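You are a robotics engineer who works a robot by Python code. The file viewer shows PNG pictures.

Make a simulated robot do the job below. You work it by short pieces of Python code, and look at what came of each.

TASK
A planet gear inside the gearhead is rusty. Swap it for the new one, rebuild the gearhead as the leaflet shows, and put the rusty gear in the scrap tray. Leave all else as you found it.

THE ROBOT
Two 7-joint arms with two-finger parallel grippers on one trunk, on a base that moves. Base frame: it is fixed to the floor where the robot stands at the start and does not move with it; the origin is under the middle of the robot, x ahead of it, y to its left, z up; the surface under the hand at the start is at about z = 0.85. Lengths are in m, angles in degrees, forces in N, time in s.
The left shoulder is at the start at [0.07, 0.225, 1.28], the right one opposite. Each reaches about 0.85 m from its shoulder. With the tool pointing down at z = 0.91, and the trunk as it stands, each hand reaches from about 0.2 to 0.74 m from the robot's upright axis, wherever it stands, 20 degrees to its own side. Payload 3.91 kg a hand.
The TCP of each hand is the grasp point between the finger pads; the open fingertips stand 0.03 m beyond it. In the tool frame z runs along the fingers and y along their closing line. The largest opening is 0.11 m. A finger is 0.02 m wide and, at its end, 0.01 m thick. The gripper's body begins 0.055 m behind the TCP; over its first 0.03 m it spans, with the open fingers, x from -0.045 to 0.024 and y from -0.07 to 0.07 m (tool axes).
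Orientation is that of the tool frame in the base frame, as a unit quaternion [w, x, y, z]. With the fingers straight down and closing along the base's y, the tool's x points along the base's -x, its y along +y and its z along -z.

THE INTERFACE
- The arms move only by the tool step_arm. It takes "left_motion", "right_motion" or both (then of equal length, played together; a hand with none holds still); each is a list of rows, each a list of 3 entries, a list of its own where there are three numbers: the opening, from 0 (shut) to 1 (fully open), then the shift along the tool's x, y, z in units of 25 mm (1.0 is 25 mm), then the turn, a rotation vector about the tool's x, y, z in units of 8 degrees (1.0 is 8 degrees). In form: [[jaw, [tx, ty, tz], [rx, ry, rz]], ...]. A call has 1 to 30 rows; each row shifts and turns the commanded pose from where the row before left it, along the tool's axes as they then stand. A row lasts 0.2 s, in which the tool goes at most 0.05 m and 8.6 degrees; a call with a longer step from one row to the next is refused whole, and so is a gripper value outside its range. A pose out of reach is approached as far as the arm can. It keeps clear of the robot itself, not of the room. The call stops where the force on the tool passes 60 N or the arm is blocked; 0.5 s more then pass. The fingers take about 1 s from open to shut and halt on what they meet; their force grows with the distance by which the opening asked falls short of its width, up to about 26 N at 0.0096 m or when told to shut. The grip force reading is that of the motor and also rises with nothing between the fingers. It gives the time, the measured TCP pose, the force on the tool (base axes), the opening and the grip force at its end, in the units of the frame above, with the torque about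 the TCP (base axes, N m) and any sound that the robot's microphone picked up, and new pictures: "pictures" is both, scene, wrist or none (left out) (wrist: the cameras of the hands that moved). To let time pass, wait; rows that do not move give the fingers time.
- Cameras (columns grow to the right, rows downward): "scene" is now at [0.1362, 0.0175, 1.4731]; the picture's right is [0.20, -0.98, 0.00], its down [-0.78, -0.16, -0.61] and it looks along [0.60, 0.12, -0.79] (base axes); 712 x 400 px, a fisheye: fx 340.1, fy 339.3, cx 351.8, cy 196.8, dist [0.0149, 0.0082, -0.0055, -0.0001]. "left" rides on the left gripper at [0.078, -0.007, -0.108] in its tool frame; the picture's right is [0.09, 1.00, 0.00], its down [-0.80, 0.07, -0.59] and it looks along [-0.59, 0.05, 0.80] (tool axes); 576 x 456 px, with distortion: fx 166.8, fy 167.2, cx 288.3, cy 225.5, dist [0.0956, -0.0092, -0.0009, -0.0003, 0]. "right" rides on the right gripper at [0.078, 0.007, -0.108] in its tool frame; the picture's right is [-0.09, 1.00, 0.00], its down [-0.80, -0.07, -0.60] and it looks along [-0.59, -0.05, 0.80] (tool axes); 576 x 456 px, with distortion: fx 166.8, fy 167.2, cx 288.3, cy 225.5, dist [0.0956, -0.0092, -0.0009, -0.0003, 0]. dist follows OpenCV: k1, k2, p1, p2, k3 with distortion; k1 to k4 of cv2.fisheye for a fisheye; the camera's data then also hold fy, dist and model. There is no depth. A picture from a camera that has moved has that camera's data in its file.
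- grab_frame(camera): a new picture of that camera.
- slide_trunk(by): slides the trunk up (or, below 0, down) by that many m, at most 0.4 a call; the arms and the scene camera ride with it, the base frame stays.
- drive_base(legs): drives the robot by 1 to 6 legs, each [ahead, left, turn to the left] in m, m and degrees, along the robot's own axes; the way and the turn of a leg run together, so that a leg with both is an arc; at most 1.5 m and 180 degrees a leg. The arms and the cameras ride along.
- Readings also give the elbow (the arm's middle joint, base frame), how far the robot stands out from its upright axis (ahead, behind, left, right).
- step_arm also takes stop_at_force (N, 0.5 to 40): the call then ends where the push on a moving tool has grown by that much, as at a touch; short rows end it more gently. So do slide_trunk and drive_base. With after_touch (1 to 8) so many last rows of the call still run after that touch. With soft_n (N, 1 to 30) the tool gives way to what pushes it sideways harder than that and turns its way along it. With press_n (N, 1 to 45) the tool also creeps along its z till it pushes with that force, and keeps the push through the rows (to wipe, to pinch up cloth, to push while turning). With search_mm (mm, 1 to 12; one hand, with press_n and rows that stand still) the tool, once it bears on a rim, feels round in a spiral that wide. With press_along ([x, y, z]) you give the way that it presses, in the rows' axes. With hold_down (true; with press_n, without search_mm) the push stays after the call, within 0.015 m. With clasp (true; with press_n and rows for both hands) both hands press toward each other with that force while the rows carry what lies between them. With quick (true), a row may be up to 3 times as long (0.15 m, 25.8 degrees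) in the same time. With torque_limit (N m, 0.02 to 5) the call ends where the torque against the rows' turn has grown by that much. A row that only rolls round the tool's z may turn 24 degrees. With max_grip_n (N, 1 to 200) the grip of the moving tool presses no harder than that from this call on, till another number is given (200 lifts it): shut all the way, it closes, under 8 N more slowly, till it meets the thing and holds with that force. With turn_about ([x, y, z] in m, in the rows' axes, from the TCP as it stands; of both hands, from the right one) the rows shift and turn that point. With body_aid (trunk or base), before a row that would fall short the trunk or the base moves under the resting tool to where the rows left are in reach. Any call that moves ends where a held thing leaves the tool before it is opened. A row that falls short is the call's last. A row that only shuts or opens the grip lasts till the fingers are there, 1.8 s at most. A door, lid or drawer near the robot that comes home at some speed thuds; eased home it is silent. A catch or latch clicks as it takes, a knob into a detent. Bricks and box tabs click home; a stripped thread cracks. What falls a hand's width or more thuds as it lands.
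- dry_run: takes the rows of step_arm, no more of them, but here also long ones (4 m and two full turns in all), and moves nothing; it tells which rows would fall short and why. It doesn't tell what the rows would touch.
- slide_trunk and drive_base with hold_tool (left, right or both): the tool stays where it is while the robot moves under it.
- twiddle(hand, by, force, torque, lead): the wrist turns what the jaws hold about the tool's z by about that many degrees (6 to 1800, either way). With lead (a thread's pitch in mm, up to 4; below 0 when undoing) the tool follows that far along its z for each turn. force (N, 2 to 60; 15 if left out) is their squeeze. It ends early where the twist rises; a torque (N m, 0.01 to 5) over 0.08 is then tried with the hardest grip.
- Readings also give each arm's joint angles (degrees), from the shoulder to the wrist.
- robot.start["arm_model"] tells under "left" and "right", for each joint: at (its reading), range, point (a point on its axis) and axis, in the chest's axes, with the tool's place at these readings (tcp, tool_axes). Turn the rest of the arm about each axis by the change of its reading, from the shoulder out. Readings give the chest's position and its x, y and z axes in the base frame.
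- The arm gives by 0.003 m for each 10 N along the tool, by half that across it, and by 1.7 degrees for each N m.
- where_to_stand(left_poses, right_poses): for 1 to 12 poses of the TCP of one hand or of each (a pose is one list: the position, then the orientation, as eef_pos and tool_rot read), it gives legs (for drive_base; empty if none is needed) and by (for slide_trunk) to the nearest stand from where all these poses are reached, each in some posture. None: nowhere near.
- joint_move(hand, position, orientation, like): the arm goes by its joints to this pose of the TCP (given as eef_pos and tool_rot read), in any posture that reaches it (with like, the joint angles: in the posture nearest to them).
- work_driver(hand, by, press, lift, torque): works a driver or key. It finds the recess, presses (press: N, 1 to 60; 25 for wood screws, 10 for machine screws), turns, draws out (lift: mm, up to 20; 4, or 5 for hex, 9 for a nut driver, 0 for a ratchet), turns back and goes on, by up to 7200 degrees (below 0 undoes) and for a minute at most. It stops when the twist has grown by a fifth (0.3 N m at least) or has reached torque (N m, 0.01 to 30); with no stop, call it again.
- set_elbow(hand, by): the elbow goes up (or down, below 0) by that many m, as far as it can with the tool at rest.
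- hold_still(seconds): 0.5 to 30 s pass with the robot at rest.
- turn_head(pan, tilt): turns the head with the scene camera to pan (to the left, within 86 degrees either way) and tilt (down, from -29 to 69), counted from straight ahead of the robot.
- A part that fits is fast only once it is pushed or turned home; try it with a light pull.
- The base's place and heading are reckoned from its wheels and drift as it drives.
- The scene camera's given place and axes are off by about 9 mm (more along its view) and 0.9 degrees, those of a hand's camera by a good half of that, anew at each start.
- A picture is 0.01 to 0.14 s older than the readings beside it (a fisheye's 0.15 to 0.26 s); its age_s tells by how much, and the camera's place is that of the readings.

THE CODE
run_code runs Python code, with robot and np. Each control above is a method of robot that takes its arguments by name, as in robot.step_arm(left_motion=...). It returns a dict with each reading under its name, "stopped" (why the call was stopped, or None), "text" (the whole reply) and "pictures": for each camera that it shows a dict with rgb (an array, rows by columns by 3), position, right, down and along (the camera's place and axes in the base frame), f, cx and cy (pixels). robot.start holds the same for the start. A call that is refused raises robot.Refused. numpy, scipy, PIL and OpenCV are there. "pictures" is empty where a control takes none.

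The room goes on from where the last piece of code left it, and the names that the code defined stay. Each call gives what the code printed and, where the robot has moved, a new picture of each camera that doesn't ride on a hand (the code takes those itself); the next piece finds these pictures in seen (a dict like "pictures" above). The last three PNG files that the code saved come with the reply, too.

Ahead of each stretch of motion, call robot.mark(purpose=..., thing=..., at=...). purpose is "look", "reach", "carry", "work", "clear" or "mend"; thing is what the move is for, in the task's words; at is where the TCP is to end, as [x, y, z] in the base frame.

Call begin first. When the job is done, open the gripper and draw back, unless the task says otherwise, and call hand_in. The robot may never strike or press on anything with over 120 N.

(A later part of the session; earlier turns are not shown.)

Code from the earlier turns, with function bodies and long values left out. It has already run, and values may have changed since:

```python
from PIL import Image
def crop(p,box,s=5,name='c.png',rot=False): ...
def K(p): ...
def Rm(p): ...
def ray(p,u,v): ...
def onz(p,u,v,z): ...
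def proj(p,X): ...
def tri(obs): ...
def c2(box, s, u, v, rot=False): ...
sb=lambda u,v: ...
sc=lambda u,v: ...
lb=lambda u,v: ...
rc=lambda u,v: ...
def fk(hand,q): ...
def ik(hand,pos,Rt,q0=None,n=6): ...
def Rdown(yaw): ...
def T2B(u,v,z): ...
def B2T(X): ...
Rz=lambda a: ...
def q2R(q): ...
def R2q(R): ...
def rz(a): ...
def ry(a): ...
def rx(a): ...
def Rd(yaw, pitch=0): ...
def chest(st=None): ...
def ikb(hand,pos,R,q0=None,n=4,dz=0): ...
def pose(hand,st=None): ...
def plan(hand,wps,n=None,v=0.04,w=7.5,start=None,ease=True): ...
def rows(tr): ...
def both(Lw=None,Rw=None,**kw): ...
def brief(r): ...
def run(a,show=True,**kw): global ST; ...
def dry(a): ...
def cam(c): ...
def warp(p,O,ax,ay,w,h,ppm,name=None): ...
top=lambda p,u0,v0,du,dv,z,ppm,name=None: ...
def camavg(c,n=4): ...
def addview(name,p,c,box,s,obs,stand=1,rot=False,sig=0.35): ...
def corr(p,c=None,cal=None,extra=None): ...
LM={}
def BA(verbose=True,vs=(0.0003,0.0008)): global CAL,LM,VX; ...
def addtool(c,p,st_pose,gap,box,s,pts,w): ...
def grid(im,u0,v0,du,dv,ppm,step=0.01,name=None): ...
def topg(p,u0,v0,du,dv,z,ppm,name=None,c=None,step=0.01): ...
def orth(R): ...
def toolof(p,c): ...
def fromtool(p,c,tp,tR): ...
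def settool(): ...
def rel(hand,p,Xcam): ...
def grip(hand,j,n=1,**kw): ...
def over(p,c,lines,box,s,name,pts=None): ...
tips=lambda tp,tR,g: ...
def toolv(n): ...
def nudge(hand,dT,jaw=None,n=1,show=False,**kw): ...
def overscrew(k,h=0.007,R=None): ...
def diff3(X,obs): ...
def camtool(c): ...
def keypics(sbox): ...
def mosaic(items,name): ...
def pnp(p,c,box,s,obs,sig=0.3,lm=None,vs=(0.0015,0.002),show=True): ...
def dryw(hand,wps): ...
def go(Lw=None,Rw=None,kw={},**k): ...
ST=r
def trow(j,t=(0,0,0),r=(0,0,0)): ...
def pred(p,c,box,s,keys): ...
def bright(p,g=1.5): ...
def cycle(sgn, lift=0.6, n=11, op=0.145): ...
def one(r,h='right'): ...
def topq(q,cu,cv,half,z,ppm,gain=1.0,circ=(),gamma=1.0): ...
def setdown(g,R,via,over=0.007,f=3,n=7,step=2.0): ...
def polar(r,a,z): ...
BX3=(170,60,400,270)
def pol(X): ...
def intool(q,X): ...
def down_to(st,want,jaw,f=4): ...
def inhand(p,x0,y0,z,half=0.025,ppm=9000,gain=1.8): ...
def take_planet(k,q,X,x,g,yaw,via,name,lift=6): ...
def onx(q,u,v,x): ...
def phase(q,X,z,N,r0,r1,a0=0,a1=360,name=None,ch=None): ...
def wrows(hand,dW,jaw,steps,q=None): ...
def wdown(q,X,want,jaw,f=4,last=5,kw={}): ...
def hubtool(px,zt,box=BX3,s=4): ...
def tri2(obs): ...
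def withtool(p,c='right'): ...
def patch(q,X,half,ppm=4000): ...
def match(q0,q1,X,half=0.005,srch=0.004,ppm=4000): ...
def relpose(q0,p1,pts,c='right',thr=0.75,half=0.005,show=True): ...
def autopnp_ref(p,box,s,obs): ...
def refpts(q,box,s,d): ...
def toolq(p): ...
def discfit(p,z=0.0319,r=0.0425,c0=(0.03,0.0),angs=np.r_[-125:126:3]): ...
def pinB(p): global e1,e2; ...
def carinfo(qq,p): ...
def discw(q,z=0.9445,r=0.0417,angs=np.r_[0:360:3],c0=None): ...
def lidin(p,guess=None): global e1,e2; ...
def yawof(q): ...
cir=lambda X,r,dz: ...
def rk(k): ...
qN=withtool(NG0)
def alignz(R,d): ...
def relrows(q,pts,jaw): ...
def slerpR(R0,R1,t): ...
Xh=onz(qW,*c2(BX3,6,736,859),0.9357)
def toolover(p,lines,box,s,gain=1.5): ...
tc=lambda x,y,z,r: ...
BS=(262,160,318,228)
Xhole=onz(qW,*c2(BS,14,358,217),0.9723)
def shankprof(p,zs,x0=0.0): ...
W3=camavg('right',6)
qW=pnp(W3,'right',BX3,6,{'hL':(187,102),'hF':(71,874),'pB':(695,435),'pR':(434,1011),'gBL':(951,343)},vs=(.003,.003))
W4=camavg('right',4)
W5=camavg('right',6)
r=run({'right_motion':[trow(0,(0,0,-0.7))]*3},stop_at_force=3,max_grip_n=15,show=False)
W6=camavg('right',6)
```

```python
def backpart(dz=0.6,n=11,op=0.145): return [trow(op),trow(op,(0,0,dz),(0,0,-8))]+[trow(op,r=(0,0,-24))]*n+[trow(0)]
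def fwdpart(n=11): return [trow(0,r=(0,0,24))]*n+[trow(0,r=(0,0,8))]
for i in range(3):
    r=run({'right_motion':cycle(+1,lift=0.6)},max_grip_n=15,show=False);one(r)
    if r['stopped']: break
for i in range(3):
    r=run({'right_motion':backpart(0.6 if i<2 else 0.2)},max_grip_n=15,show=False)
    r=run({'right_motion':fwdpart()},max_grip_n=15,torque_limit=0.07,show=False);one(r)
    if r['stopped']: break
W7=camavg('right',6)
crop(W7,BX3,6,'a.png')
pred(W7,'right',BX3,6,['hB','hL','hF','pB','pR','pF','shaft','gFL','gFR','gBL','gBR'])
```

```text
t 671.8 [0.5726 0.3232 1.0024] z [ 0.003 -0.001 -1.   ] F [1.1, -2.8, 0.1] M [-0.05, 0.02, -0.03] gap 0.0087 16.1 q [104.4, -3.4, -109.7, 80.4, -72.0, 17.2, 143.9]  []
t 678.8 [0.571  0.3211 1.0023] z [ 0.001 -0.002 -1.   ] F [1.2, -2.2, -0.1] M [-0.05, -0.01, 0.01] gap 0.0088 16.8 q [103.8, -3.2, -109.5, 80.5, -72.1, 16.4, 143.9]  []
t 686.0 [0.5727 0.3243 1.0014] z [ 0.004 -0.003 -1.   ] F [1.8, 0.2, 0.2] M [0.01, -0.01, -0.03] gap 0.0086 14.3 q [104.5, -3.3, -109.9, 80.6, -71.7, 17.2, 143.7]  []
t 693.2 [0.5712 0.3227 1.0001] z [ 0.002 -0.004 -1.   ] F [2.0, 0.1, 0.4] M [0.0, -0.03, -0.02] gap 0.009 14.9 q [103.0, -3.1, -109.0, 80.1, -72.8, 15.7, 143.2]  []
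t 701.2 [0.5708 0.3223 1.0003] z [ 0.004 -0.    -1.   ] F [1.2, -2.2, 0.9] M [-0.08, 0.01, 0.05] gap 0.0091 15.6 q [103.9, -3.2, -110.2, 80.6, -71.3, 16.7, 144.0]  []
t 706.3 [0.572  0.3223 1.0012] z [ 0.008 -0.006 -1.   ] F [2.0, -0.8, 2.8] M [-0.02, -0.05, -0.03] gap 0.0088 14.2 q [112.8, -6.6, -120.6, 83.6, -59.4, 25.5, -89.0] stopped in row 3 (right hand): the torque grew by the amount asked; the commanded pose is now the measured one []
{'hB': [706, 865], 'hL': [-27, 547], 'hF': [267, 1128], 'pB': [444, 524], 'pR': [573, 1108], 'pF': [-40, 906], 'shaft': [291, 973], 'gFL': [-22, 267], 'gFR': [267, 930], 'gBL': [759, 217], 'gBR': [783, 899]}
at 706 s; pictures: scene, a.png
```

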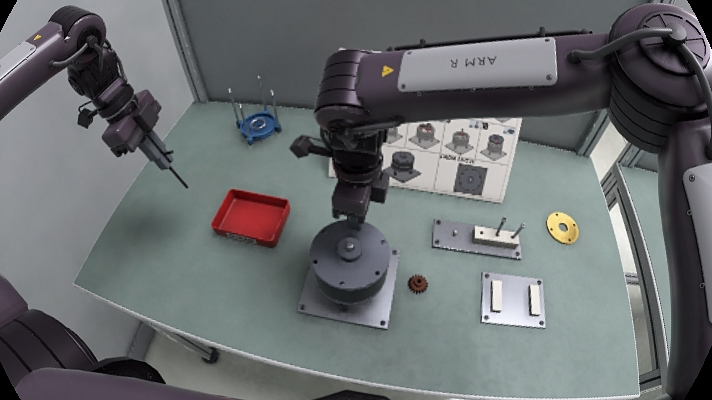

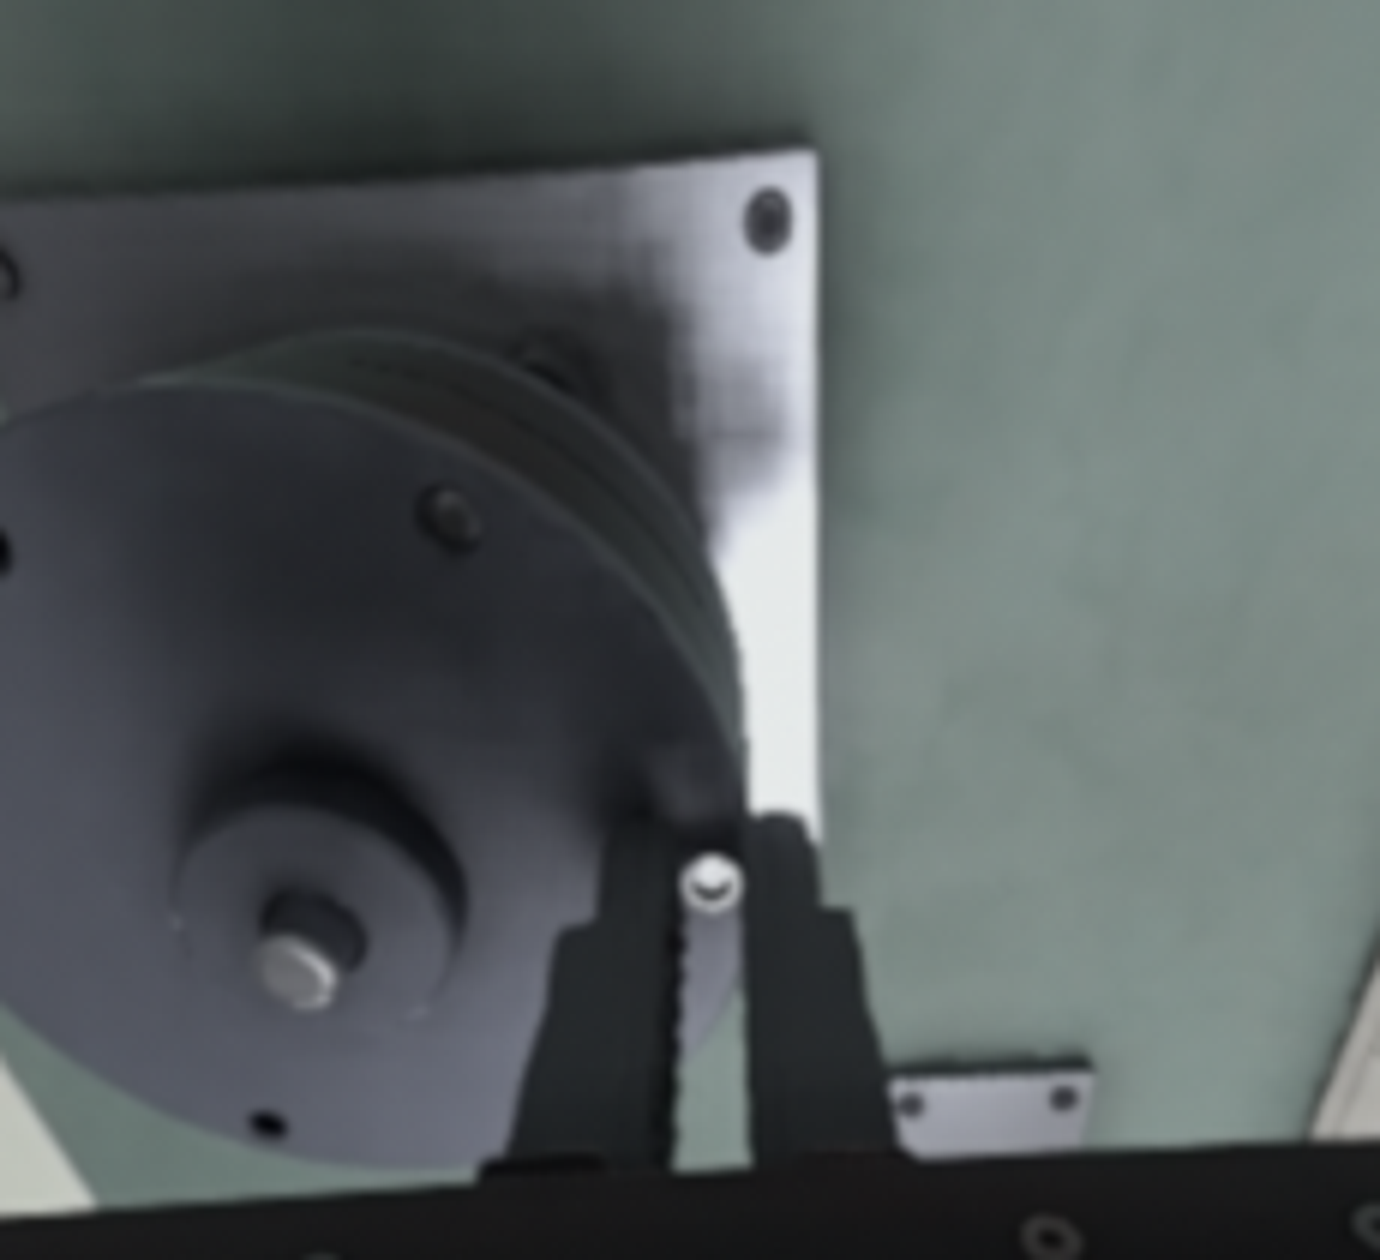

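```python
Xh1=onz(qN,*c2(BX3,4,524,444),0.9357);Xh2=onz(qN,*c2(BX3,4,527,128),0.9357)+(Xh-Xh1)
print(B2T(Xh2).round(4),B2T(LM['h2']).round(4),B2T(Xh-Xh1).round(4))
def screwpose(Xh,k,yaw=-120):
    Xp=LM[k]*[1,1,0]+[0,0,0.873];d=(Xp-Xh)/np.linalg.norm(Xp-Xh);Rg=alignz(Rd(yaw),d)
    return Xh-Rg@np.array([0.001,0,0.0255]),Rg,d
g,Rg,d=screwpose(Xh2,'h2');print('lean',B2T(d).round(3))
g=g-np.array([0,0,0.003])
p,R=pose('right')
robot.mark(purpose='clear',thing='screw',at=[float(x) for x in p+[0,0,0.03]])
r=run({'right_motion':[trow(0.16),trow(0.18,(0,0,-5))]},max_grip_n=200,show=False)
robot.mark(purpose='reach',thing='screw',at=[float(x) for x in g])
r=go(Rw=[(p+[0,0,0.03],R,0.2),(T2B(0.63,0.13,1.025),Rd(-112),0.2),(g-d*0.04,Rg,0.2),(g-d*0.012,Rg,0.19,0.012)],kw=dict(show=False));one(r)
W0=camavg('right',6)
crop(W0,BX3,6,'a.png')
pred(W0,'right',BX3,6,['h1','h2','h3','rFL','rBL','rFR','kBL','kBR','kFL','kFR'])
s=camavg('scene',4);crop(s,(290,170,560,340),6,'b.png')
```

```text
[0.654  0.0374 0.9357] [0.6502 0.0358 0.8852] [-0.0005  0.0012  0.    ]
lean [-0.06  -0.025 -0.998]
t 710.9 [0.6549 0.0371 0.9693] z [-0.054 -0.02  -0.998] F [0.3, -0.6, -0.1] M [-0.02, -0.01, -0.03] gap 0.0217 0.1 q [107.8, 28.3, -127.9, 81.8, -65.9, 21.0, -98.3]  []
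{'h1': [598, 576], 'h2': [708, 731], 'h3': [798, 856], 'rFL': [113, 81], 'rBL': [332, -211], 'rFR': [749, 911], 'kBL': [387, 812], 'kBR': [672, 1105], 'kFL': [150, 968], 'kFR': [456, 1204]}
at 711 s; pictures: scene, a.png, b.png
```

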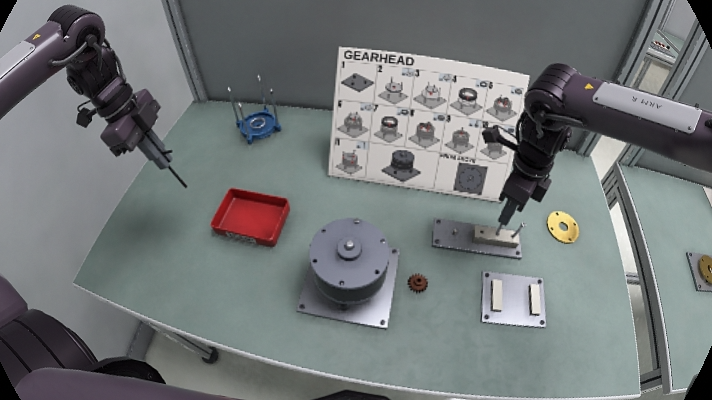

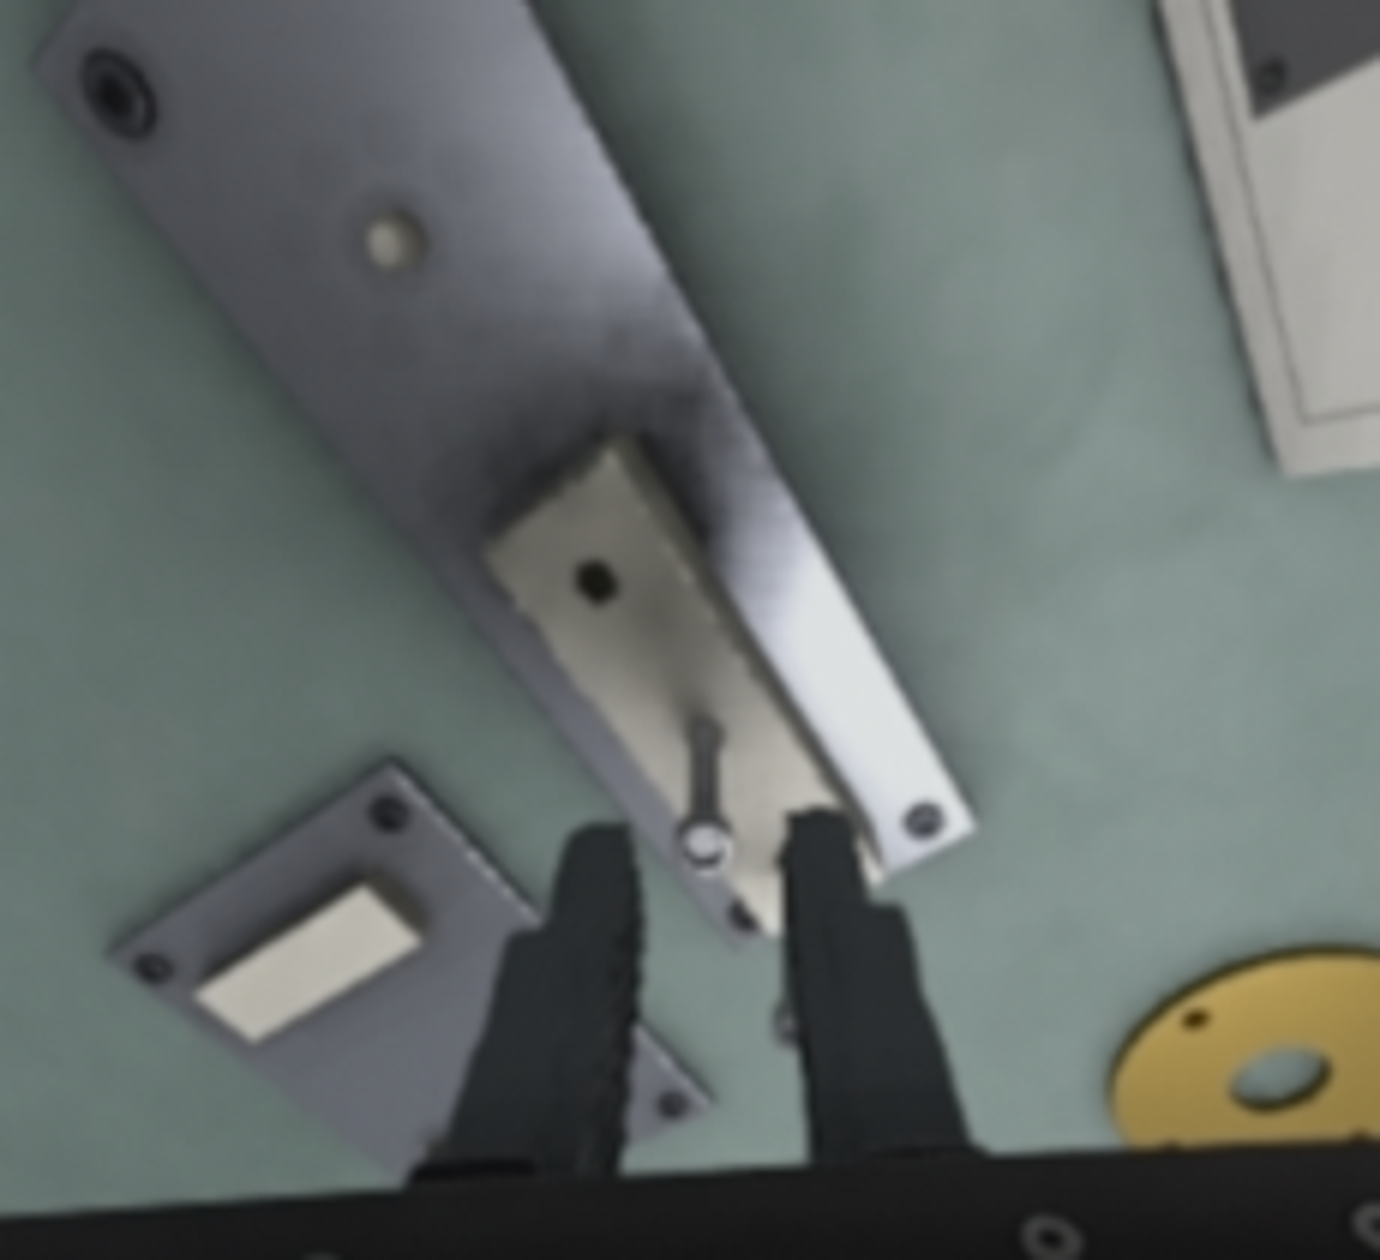

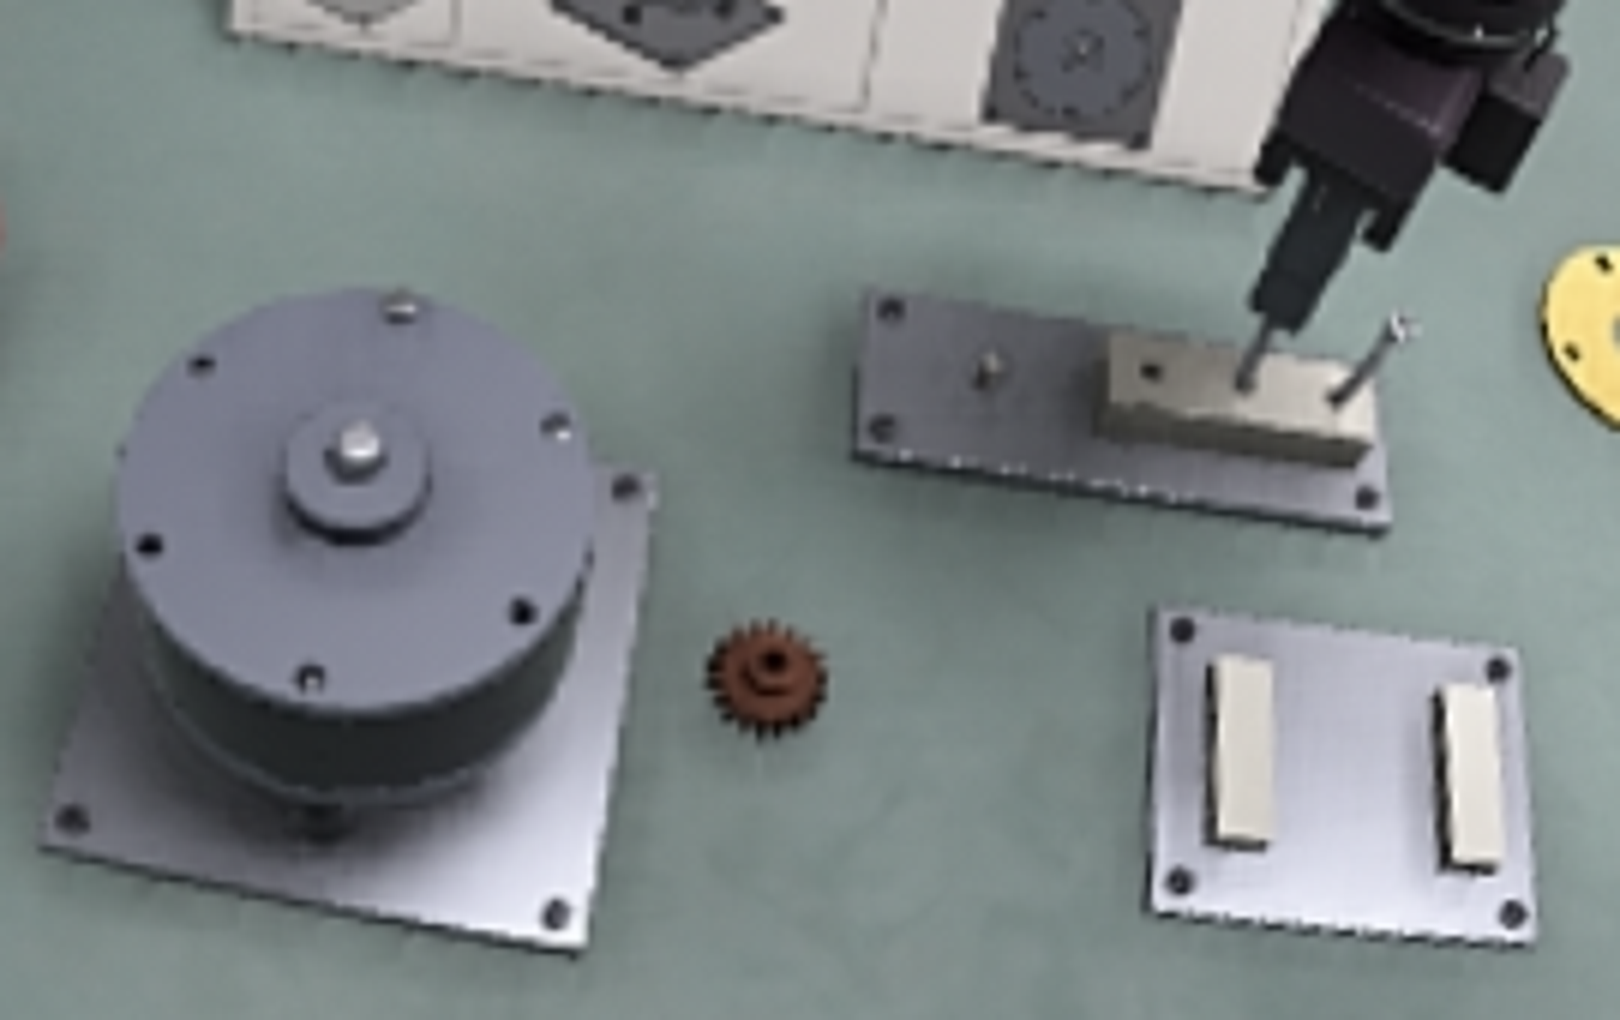

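```python
qW=pnp(W0,'right',BX3,6,{'rFL':(119,95),'kBL':(389,813),'kFL':(153,968),'h1':(596,582),'kBR':(673,1104)},vs=(.002,.002))
qW2ref=qW
Xh=onz(qW,*c2(BX3,6,705,847),0.9365);print(B2T(Xh).round(4),intool(qW,Xh).round(2))
Xp=LM['h2']*[1,1,0]+[0,0,0.873];d=(Xp-Xh)/np.linalg.norm(Xp-Xh);Rg=alignz(qW['tR'],d);print(B2T(d).round(3),B2T(qW['tR'][:,2]).round(3))
tpg=Xh-Rg@np.array([0.0011,0,0.0257])
pts=[(tpg-d*0.007,Rg,0.18),(tpg-d*0.003,Rg,0.17),(tpg,Rg,0.17)]
r=run({'right_motion':relrows(qW,pts,0.18)},stop_at_force=2.5,show=False);one(r)
W1=camavg('right',6)
Image.fromarray(toolover(W1,[tc(1.1,0,25.7,4.25),tc(1.1,0,77,2.5),[np.array([1.1,0,z])/1000 for z in (30,50,76)]],(262,165,318,228),14)).save('a.png')
```

```text
pnp res [-0.0, -0.0, -0.1, 0.1, 0.1, 0.0, 0.2, -0.1, -0.3, 0.1] d mm [1.5 0.3 1.6] TCP [0.6564 0.0367 0.972 ]
[0.6544 0.0382 0.9365] [ 1.96 -1.17 35.48]
[-0.065 -0.038 -0.997] [-0.056 -0.019 -0.998]
t 712.0 [0.6536 0.0397 0.9595] z [-0.061 -0.039 -0.997] F [-0.5, -0.1, 1.1] M [0.03, 0.04, 0.0] gap 0.0192 0.0 q [106.6, 26.9, -128.3, 80.9, -65.8, 20.4, -97.8]  []
at 712 s; pictures: scene, a.png
```

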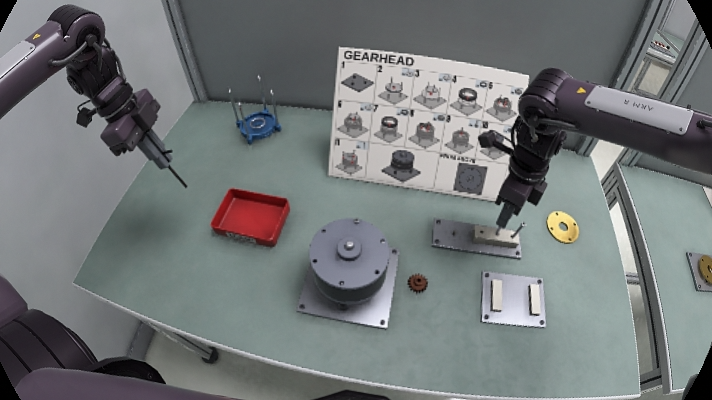

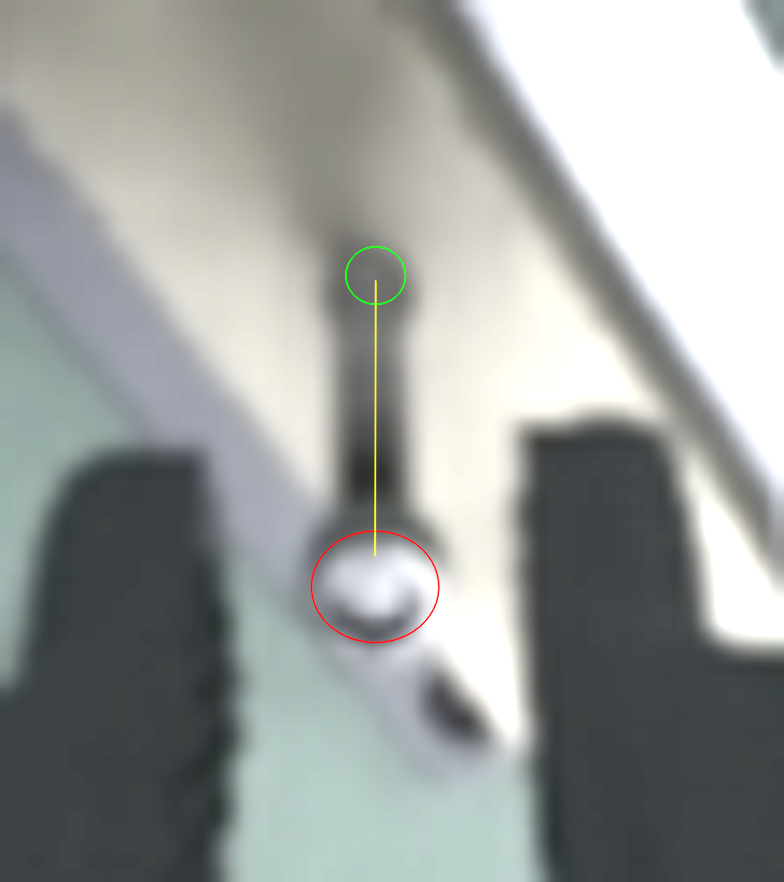

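```python
r=grip('right',0,show=False,max_grip_n=200);one(r)
assert 0.007<r['right_finger_gap']<0.0105
p,R=pose('right');pv=p+R@np.array([0,0,0.088]);Rv=Rd(-120)
g=LM['hL']*[1,1,0]+[0,0,1.079]
robot.mark(purpose='carry',thing='screw',at=[float(x) for x in LM['hL']*[1,1,0]+[0,0,1.006]])
r=go(Rw=[(pv+[0,0,0.088+0.008],Rv,0,0.006),(pv+[0,0,0.088+0.035],Rv,0,0.012),(T2B(0.635,0.08,1.07),Rd(-112),0),(T2B(0.57,0.22,1.118),Rd(-88),0),(T2B(0.50,0.355,1.116),Rd(-62),0),(g+[0,0,0.018],Rd(-58),0,0.025),(g,Rd(-58),0,0.01)],kw=dict(show=False));one(r)
W2=camavg('right',6)
crop(W2,BX3,6,'a.png')
pred(W2,'right',BX3,6,['hB','hL','hF','pB','pR','pF','shaft','gFL','gFR','gBL','gBR'])
Image.fromarray(toolover(W2,[tc(1.1,0,25.7,4.25),tc(1.1,0,100.7,2.5),[np.array([1.1,0,z])/1000 for z in (30,50,76,100)]],(262,160,318,228),14,1.4)).save('b.png')
s=camavg('scene',6);crop(s,(280,200,380,300),10,'c.png')
print(shankprof(W2,[45,55,65,75,85,92],1.0))
```

```text
t 712.8 [0.6532 0.0395 0.9599] z [-0.061 -0.039 -0.997] F [0.7, 0.5, 0.5] M [-0.01, 0.01, 0.01] gap 0.0091 25.6 q [106.7, 27.0, -128.3, 81.0, -65.9, 20.4, -97.8]  [('right_mean force', [-0.35, -0.02, -0.19])]
t 717.1 [0.4866 0.3742 1.079 ] z [-0.007 -0.002 -1.   ] F [-0.1, -0.3, 1.1] M [-0.01, 0.02, 0.02] gap 0.009 26.1 q [122.0, -9.8, -108.0, 92.1, -64.5, 30.8, -108.6]  []
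{'hB': [910, 1003], 'hL': [714, 686], 'hF': [539, 1011], 'pB': [933, 803], 'pR': [726, 1087], 'pF': [506, 814], 'shaft': [722, 968], 'gFL': [613, 381], 'gFR': [438, 822], 'gBL': [1042, 646], 'gBR': [797, 986]}
[(45, np.float64(-0.6), np.float64(5.4)), (55, np.float64(-0.4), np.float64(5.8)), (65, np.float64(-0.6), np.float64(5.6)), (75, np.float64(-0.35), np.float64(5.1)), (85, np.float64(-0.45), np.float64(5.3)), (92, np.float64(-0.5), np.float64(5.4))]
at 717 s; pictures: scene, a.png, b.png, c.png
```

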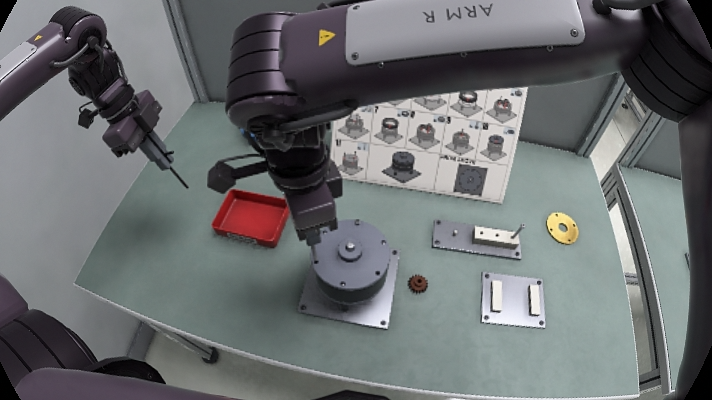

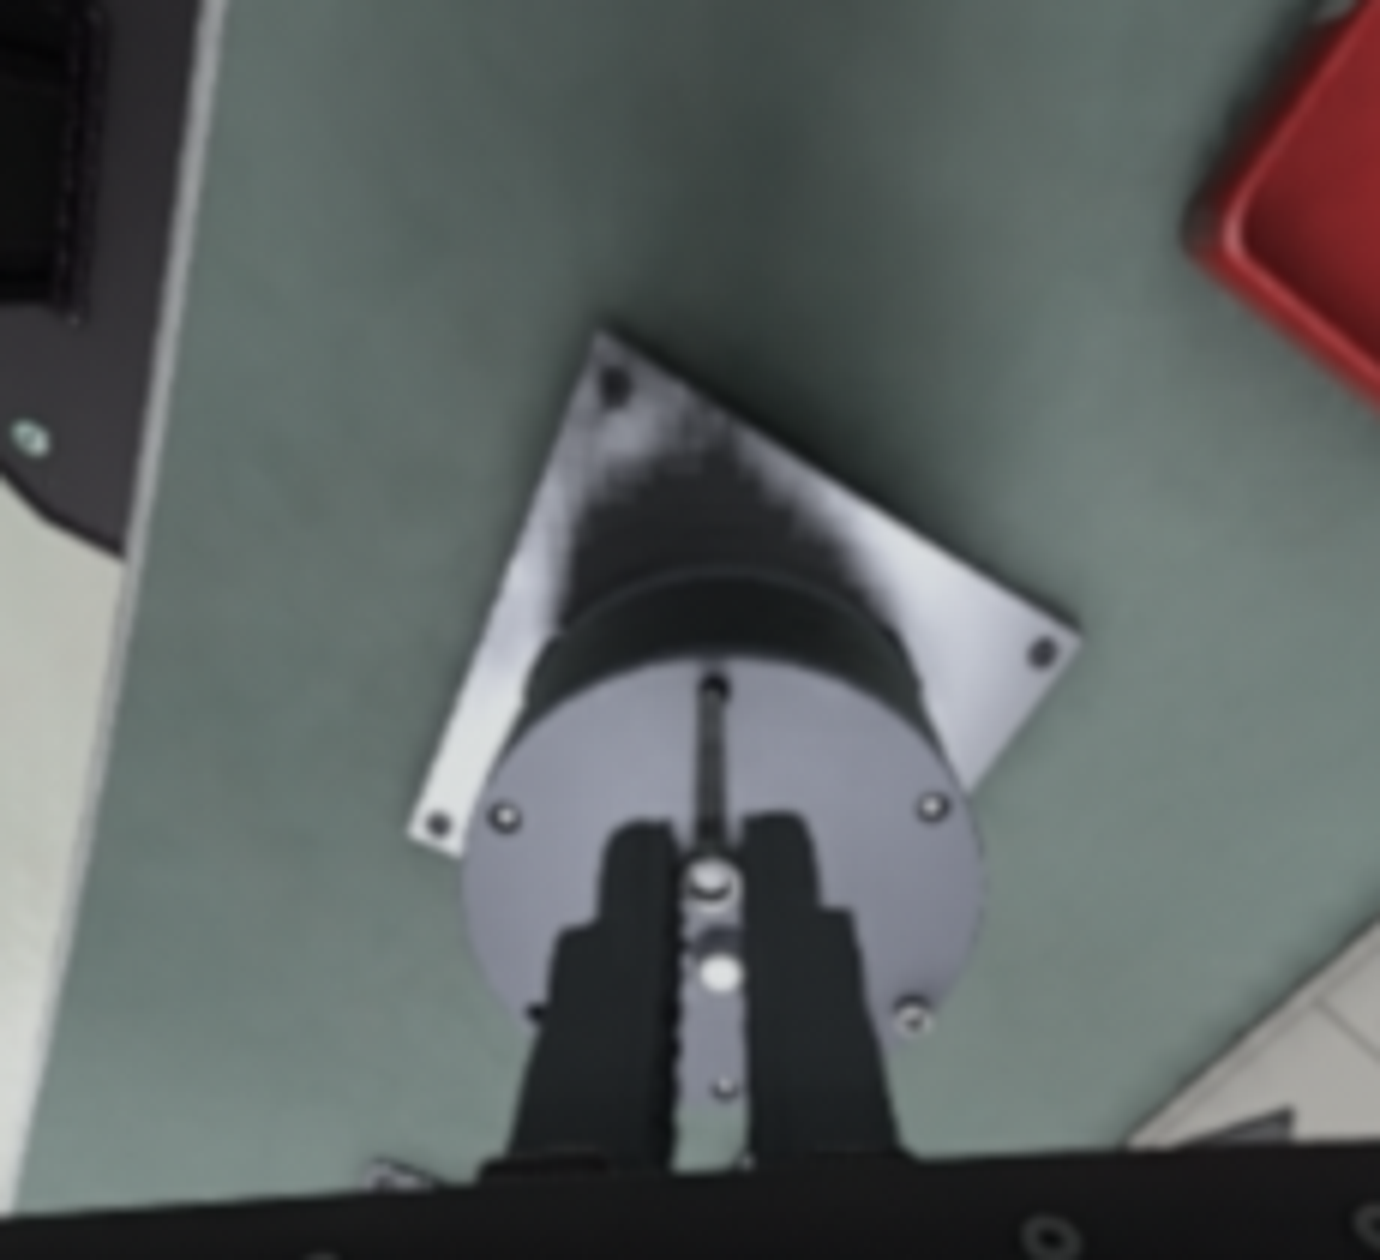

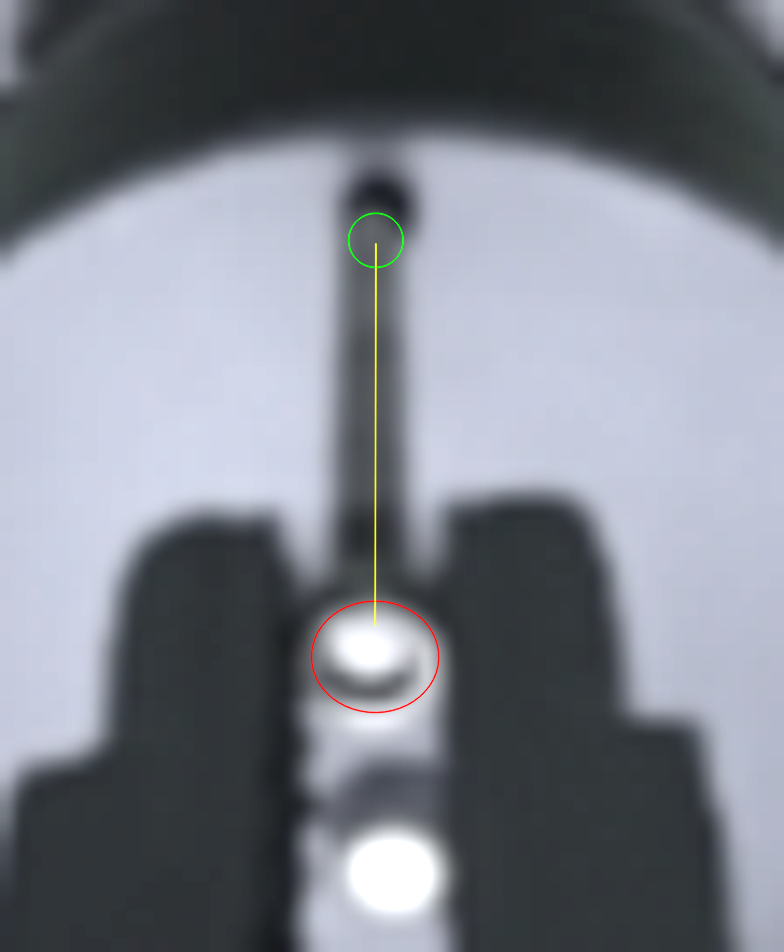

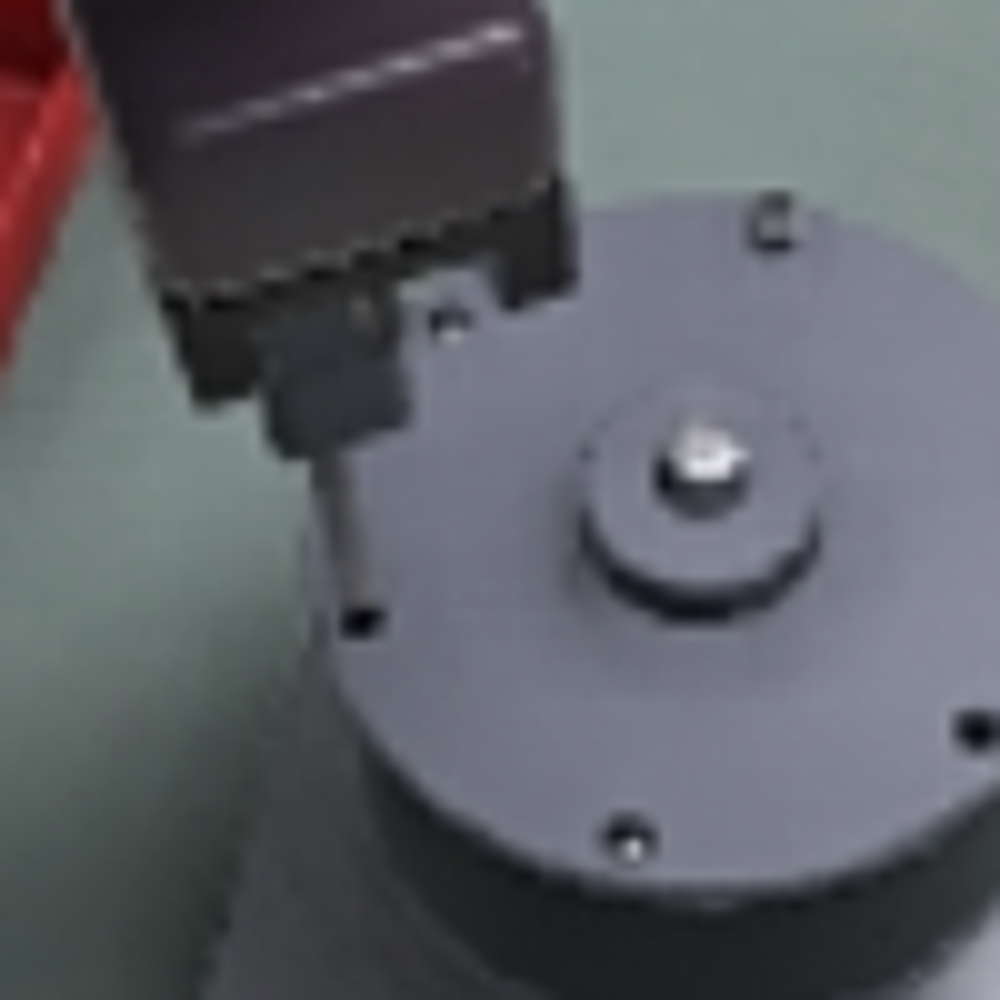

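```python
qW=pnp(W2,'right',BX3,6,{'hL':(714,688),'pB':(932,806),'pR':(726,1087),'pF':(505,817),'gBL':(1042,652),'gFL':(614,384),'gFR':(439,825)},vs=(.003,.003))
Xhole=onz(qW,*c2(BS,14,379,205),0.9723);st=intool(qW,Xhole);print(st.round(2),B2T(qW['tR'][:,2]).round(4))
dx,dy=st[0]-1.3,st[1]+0.5
assert abs(dx)<2 and abs(dy)<2
r=run({'right_motion':[trow(0,(dx,dy,2)),trow(0,(0,0,3))]+[trow(0,(0,0,2))]*5},stop_at_force=2.5,show=False);one(r)
if not r['stopped']:
    r=run({'right_motion':[trow(0,(0,0,5))]*11+[trow(0,(0,0,1.5))]*7},stop_at_force=3,show=False);one(r)
W3=camavg('right',6)
crop(W3,BX3,6,'a.png')
pred(W3,'right',BX3,6,['hB','hL','hF','pB','pR','pF','shaft','gFL','gFR','gBL','gBR'])
Image.fromarray(toolover(W3,[tc(1.1,0,25.7,4.25)],(272,185,306,225),22,1.6)).save('b.png')
```

```text
pnp res [-0.1, 0.2, 0.1, -0.0, -0.1, 0.3, 0.2, -0.2, -0.1, -0.5, 0.0, 0.1, -0.1, -0.2] d mm [0.1 0.5 0.4] TCP [0.4874 0.3735 1.0806]
[  1.55   0.38 108.29] [-1.e-02 -2.e-04 -1.e+00]
t 718.7 [0.4884 0.3756 1.0647] z [-0.007 -0.002 -1.   ] F [0.2, 0.4, -0.8] M [-0.02, -0.03, 0.01] gap 0.009 26.1 q [120.5, -10.4, -109.2, 91.8, -63.6, 29.4, -108.4]  []
t 722.1 [0.4864 0.3751 1.0056] z [-0.007 -0.008 -1.   ] F [-2.1, -1.3, -2.2] M [-0.03, 0.09, 0.0] gap 0.009 26.2 q [114.3, -13.2, -114.2, 90.5, -60.0, 23.6, -107.6] stopped in row 14 (right hand): the force on the tool changed by as much as was asked; the commanded pose now lies on the row's line, as far along as the tool got []
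{'hB': [965, 1210], 'hL': [713, 846], 'hF': [490, 1216], 'pB': [1005, 985], 'pR': [729, 1297], 'pF': [438, 995], 'shaft': [723, 1203], 'gFL': [588, 418], 'gFR': [386, 930], 'gBL': [1117, 734], 'gBR': [812, 1107]}
at 722 s; pictures: scene, a.png, b.png
```

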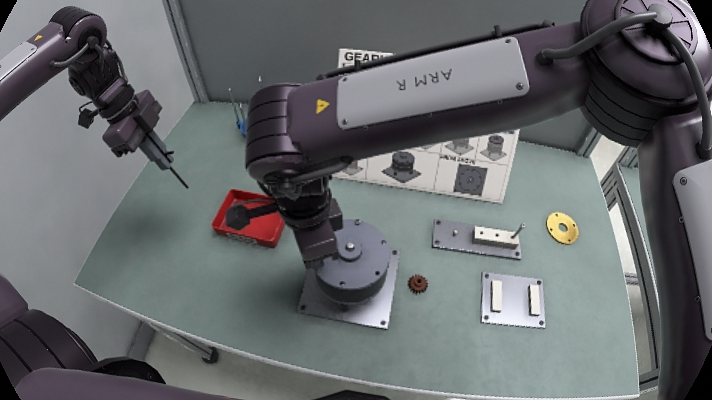

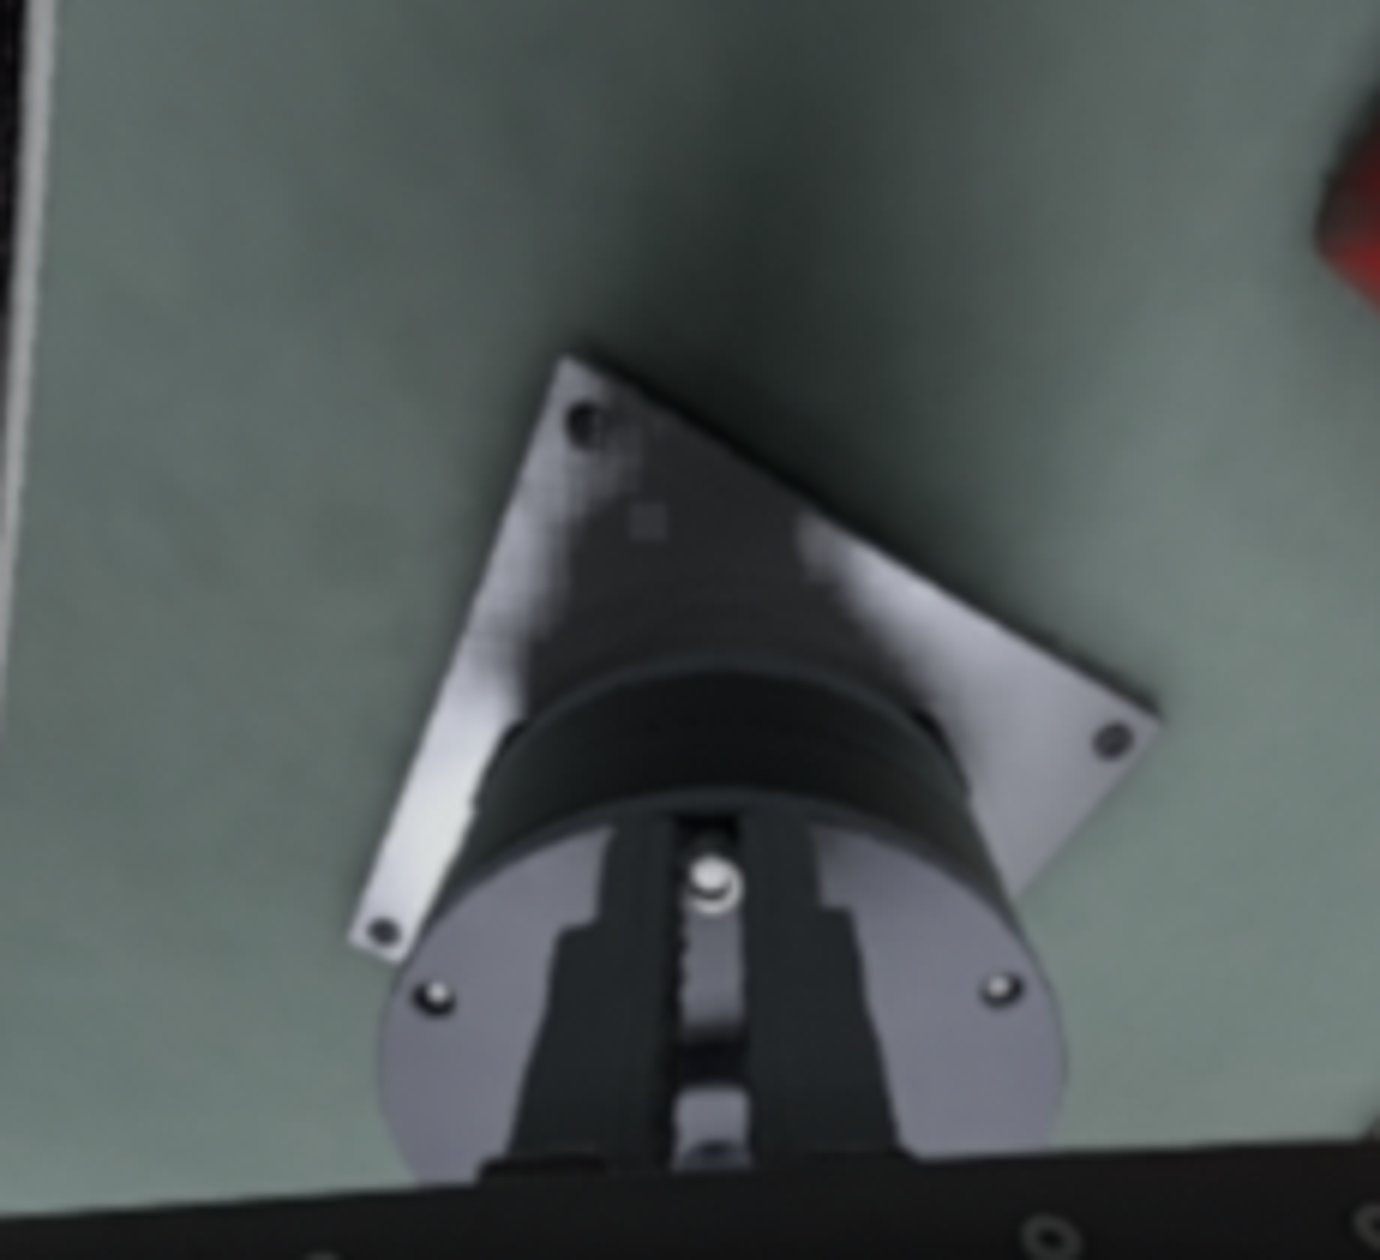

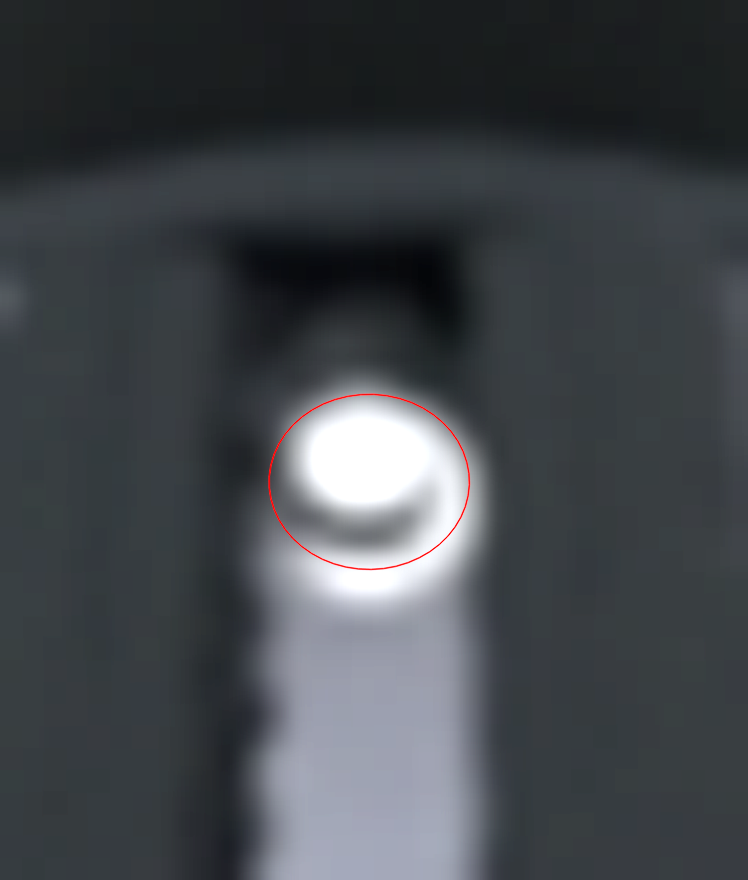

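```python
def rundown(k):
    robot.mark(purpose='work',thing='screw',at=[float(x) for x in LM[k]*[1,1,0]+[0,0,1.001]])
    p,R=pose('right');F=np.array(ST['right_ft_force'])*[1,1,0];sh=R.T@F*0.15;sh[2]=0
    r=run({'right_motion':[trow(0,sh,(0,0,8))]+[trow(0,r=(0,0,24))]*11},press_n=2.5,max_grip_n=15,torque_limit=0.15,show=False);one(r)
    if r['stopped']: return r
    for i in range(5):
        r=run({'right_motion':cycle(+1,lift=0.2 if i==0 else 0.55)},max_grip_n=15,show=False);one(r)
        if r['stopped']: return r
    for i in range(3):
        r=run({'right_motion':backpart(0.5 if i<1 else 0.1)},max_grip_n=15,show=False)
        r=run({'right_motion':fwdpart()},max_grip_n=15,torque_limit=0.07,show=False);one(r)
        if r['stopped']: break
    return r
r=rundown('hL')
W7=camavg('right',6)
crop(W7,BX3,6,'a.png')
pred(W7,'right',BX3,6,['hB','hL','hF','pB','pR','pF','shaft','gFL','gFR','gBL','gBR'])
s=camavg('scene',4);crop(s,(460,200,560,270),14,'b.png')
```

```text
t 725.4 [0.4855 0.3753 1.005 ] z [-0.006 -0.001 -1.   ] F [-1.9, -0.5, 2.0] M [0.01, 0.03, -0.01] gap 0.009 15.3 q [93.3, -8.7, -94.8, 84.4, -85.0, 4.0, 152.6]  []
t 732.3 [0.4876 0.3758 1.0036] z [-0.01   0.002 -1.   ] F [-1.2, 2.7, 1.1] M [0.04, 0.0, -0.03] gap 0.0092 16.5 q [104.1, -10.0, -105.2, 87.9, -72.6, 14.7, 157.8]  []
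t 739.1 [0.4886 0.3749 1.0032] z [-0.008  0.003 -1.   ] F [-1.9, 1.4, 0.3] M [-0.01, 0.03, 0.0] gap 0.009 15.7 q [103.8, -10.0, -105.0, 87.8, -72.7, 14.5, 157.9]  []
t 745.9 [0.4887 0.3753 1.0029] z [-0.01  -0.003 -1.   ] F [-2.1, 0.6, 0.5] M [0.0, 0.02, -0.01] gap 0.0092 14.5 q [103.5, -10.4, -105.2, 87.3, -73.0, 14.3, 157.5]  []
t 752.9 [0.4875 0.3761 1.0022] z [-0.01   0.002 -1.   ] F [-0.3, 2.1, -1.1] M [0.06, 0.0, 0.0] gap 0.0087 15.5 q [103.4, -9.8, -105.0, 87.9, -72.8, 14.1, 157.8]  []
t 759.5 [0.4877 0.3755 1.0016] z [-0.004  0.    -1.   ] F [-1.3, -0.1, -0.1] M [0.04, 0.02, 0.01] gap 0.0089 16.2 q [101.8, -9.8, -103.7, 87.1, -74.7, 12.5, 156.9]  []
t 767.7 [0.4871 0.3755 1.0025] z [-0.001 -0.003 -1.   ] F [-1.2, 0.2, 0.5] M [0.03, 0.01, 0.07] gap 0.009 15.0 q [102.7, -10.2, -104.7, 87.4, -73.6, 13.0, 157.4]  []
t 773.4 [0.4864 0.3745 1.0029] z [-0.008 -0.005 -1.   ] F [0.2, -0.1, -0.4] M [0.04, 0.03, 0.0] gap 0.0087 14.8 q [115.3, -13.6, -115.6, 91.1, -57.7, 24.2, -77.2] stopped in row 3 (right hand): the torque grew by the amount asked; the commanded pose is now the measured one []
{'hB': [1186, 1099], 'hL': [706, 867], 'hF': [718, 1272], 'pB': [1079, 860], 'pR': [987, 1272], 'pF': [560, 1101], 'shaft': [884, 1195], 'gFL': [510, 530], 'gFR': [577, 1040], 'gBL': [1179, 509], 'gBR': [1049, 1037]}
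at 773 s; pictures: scene, a.png, b.png
```

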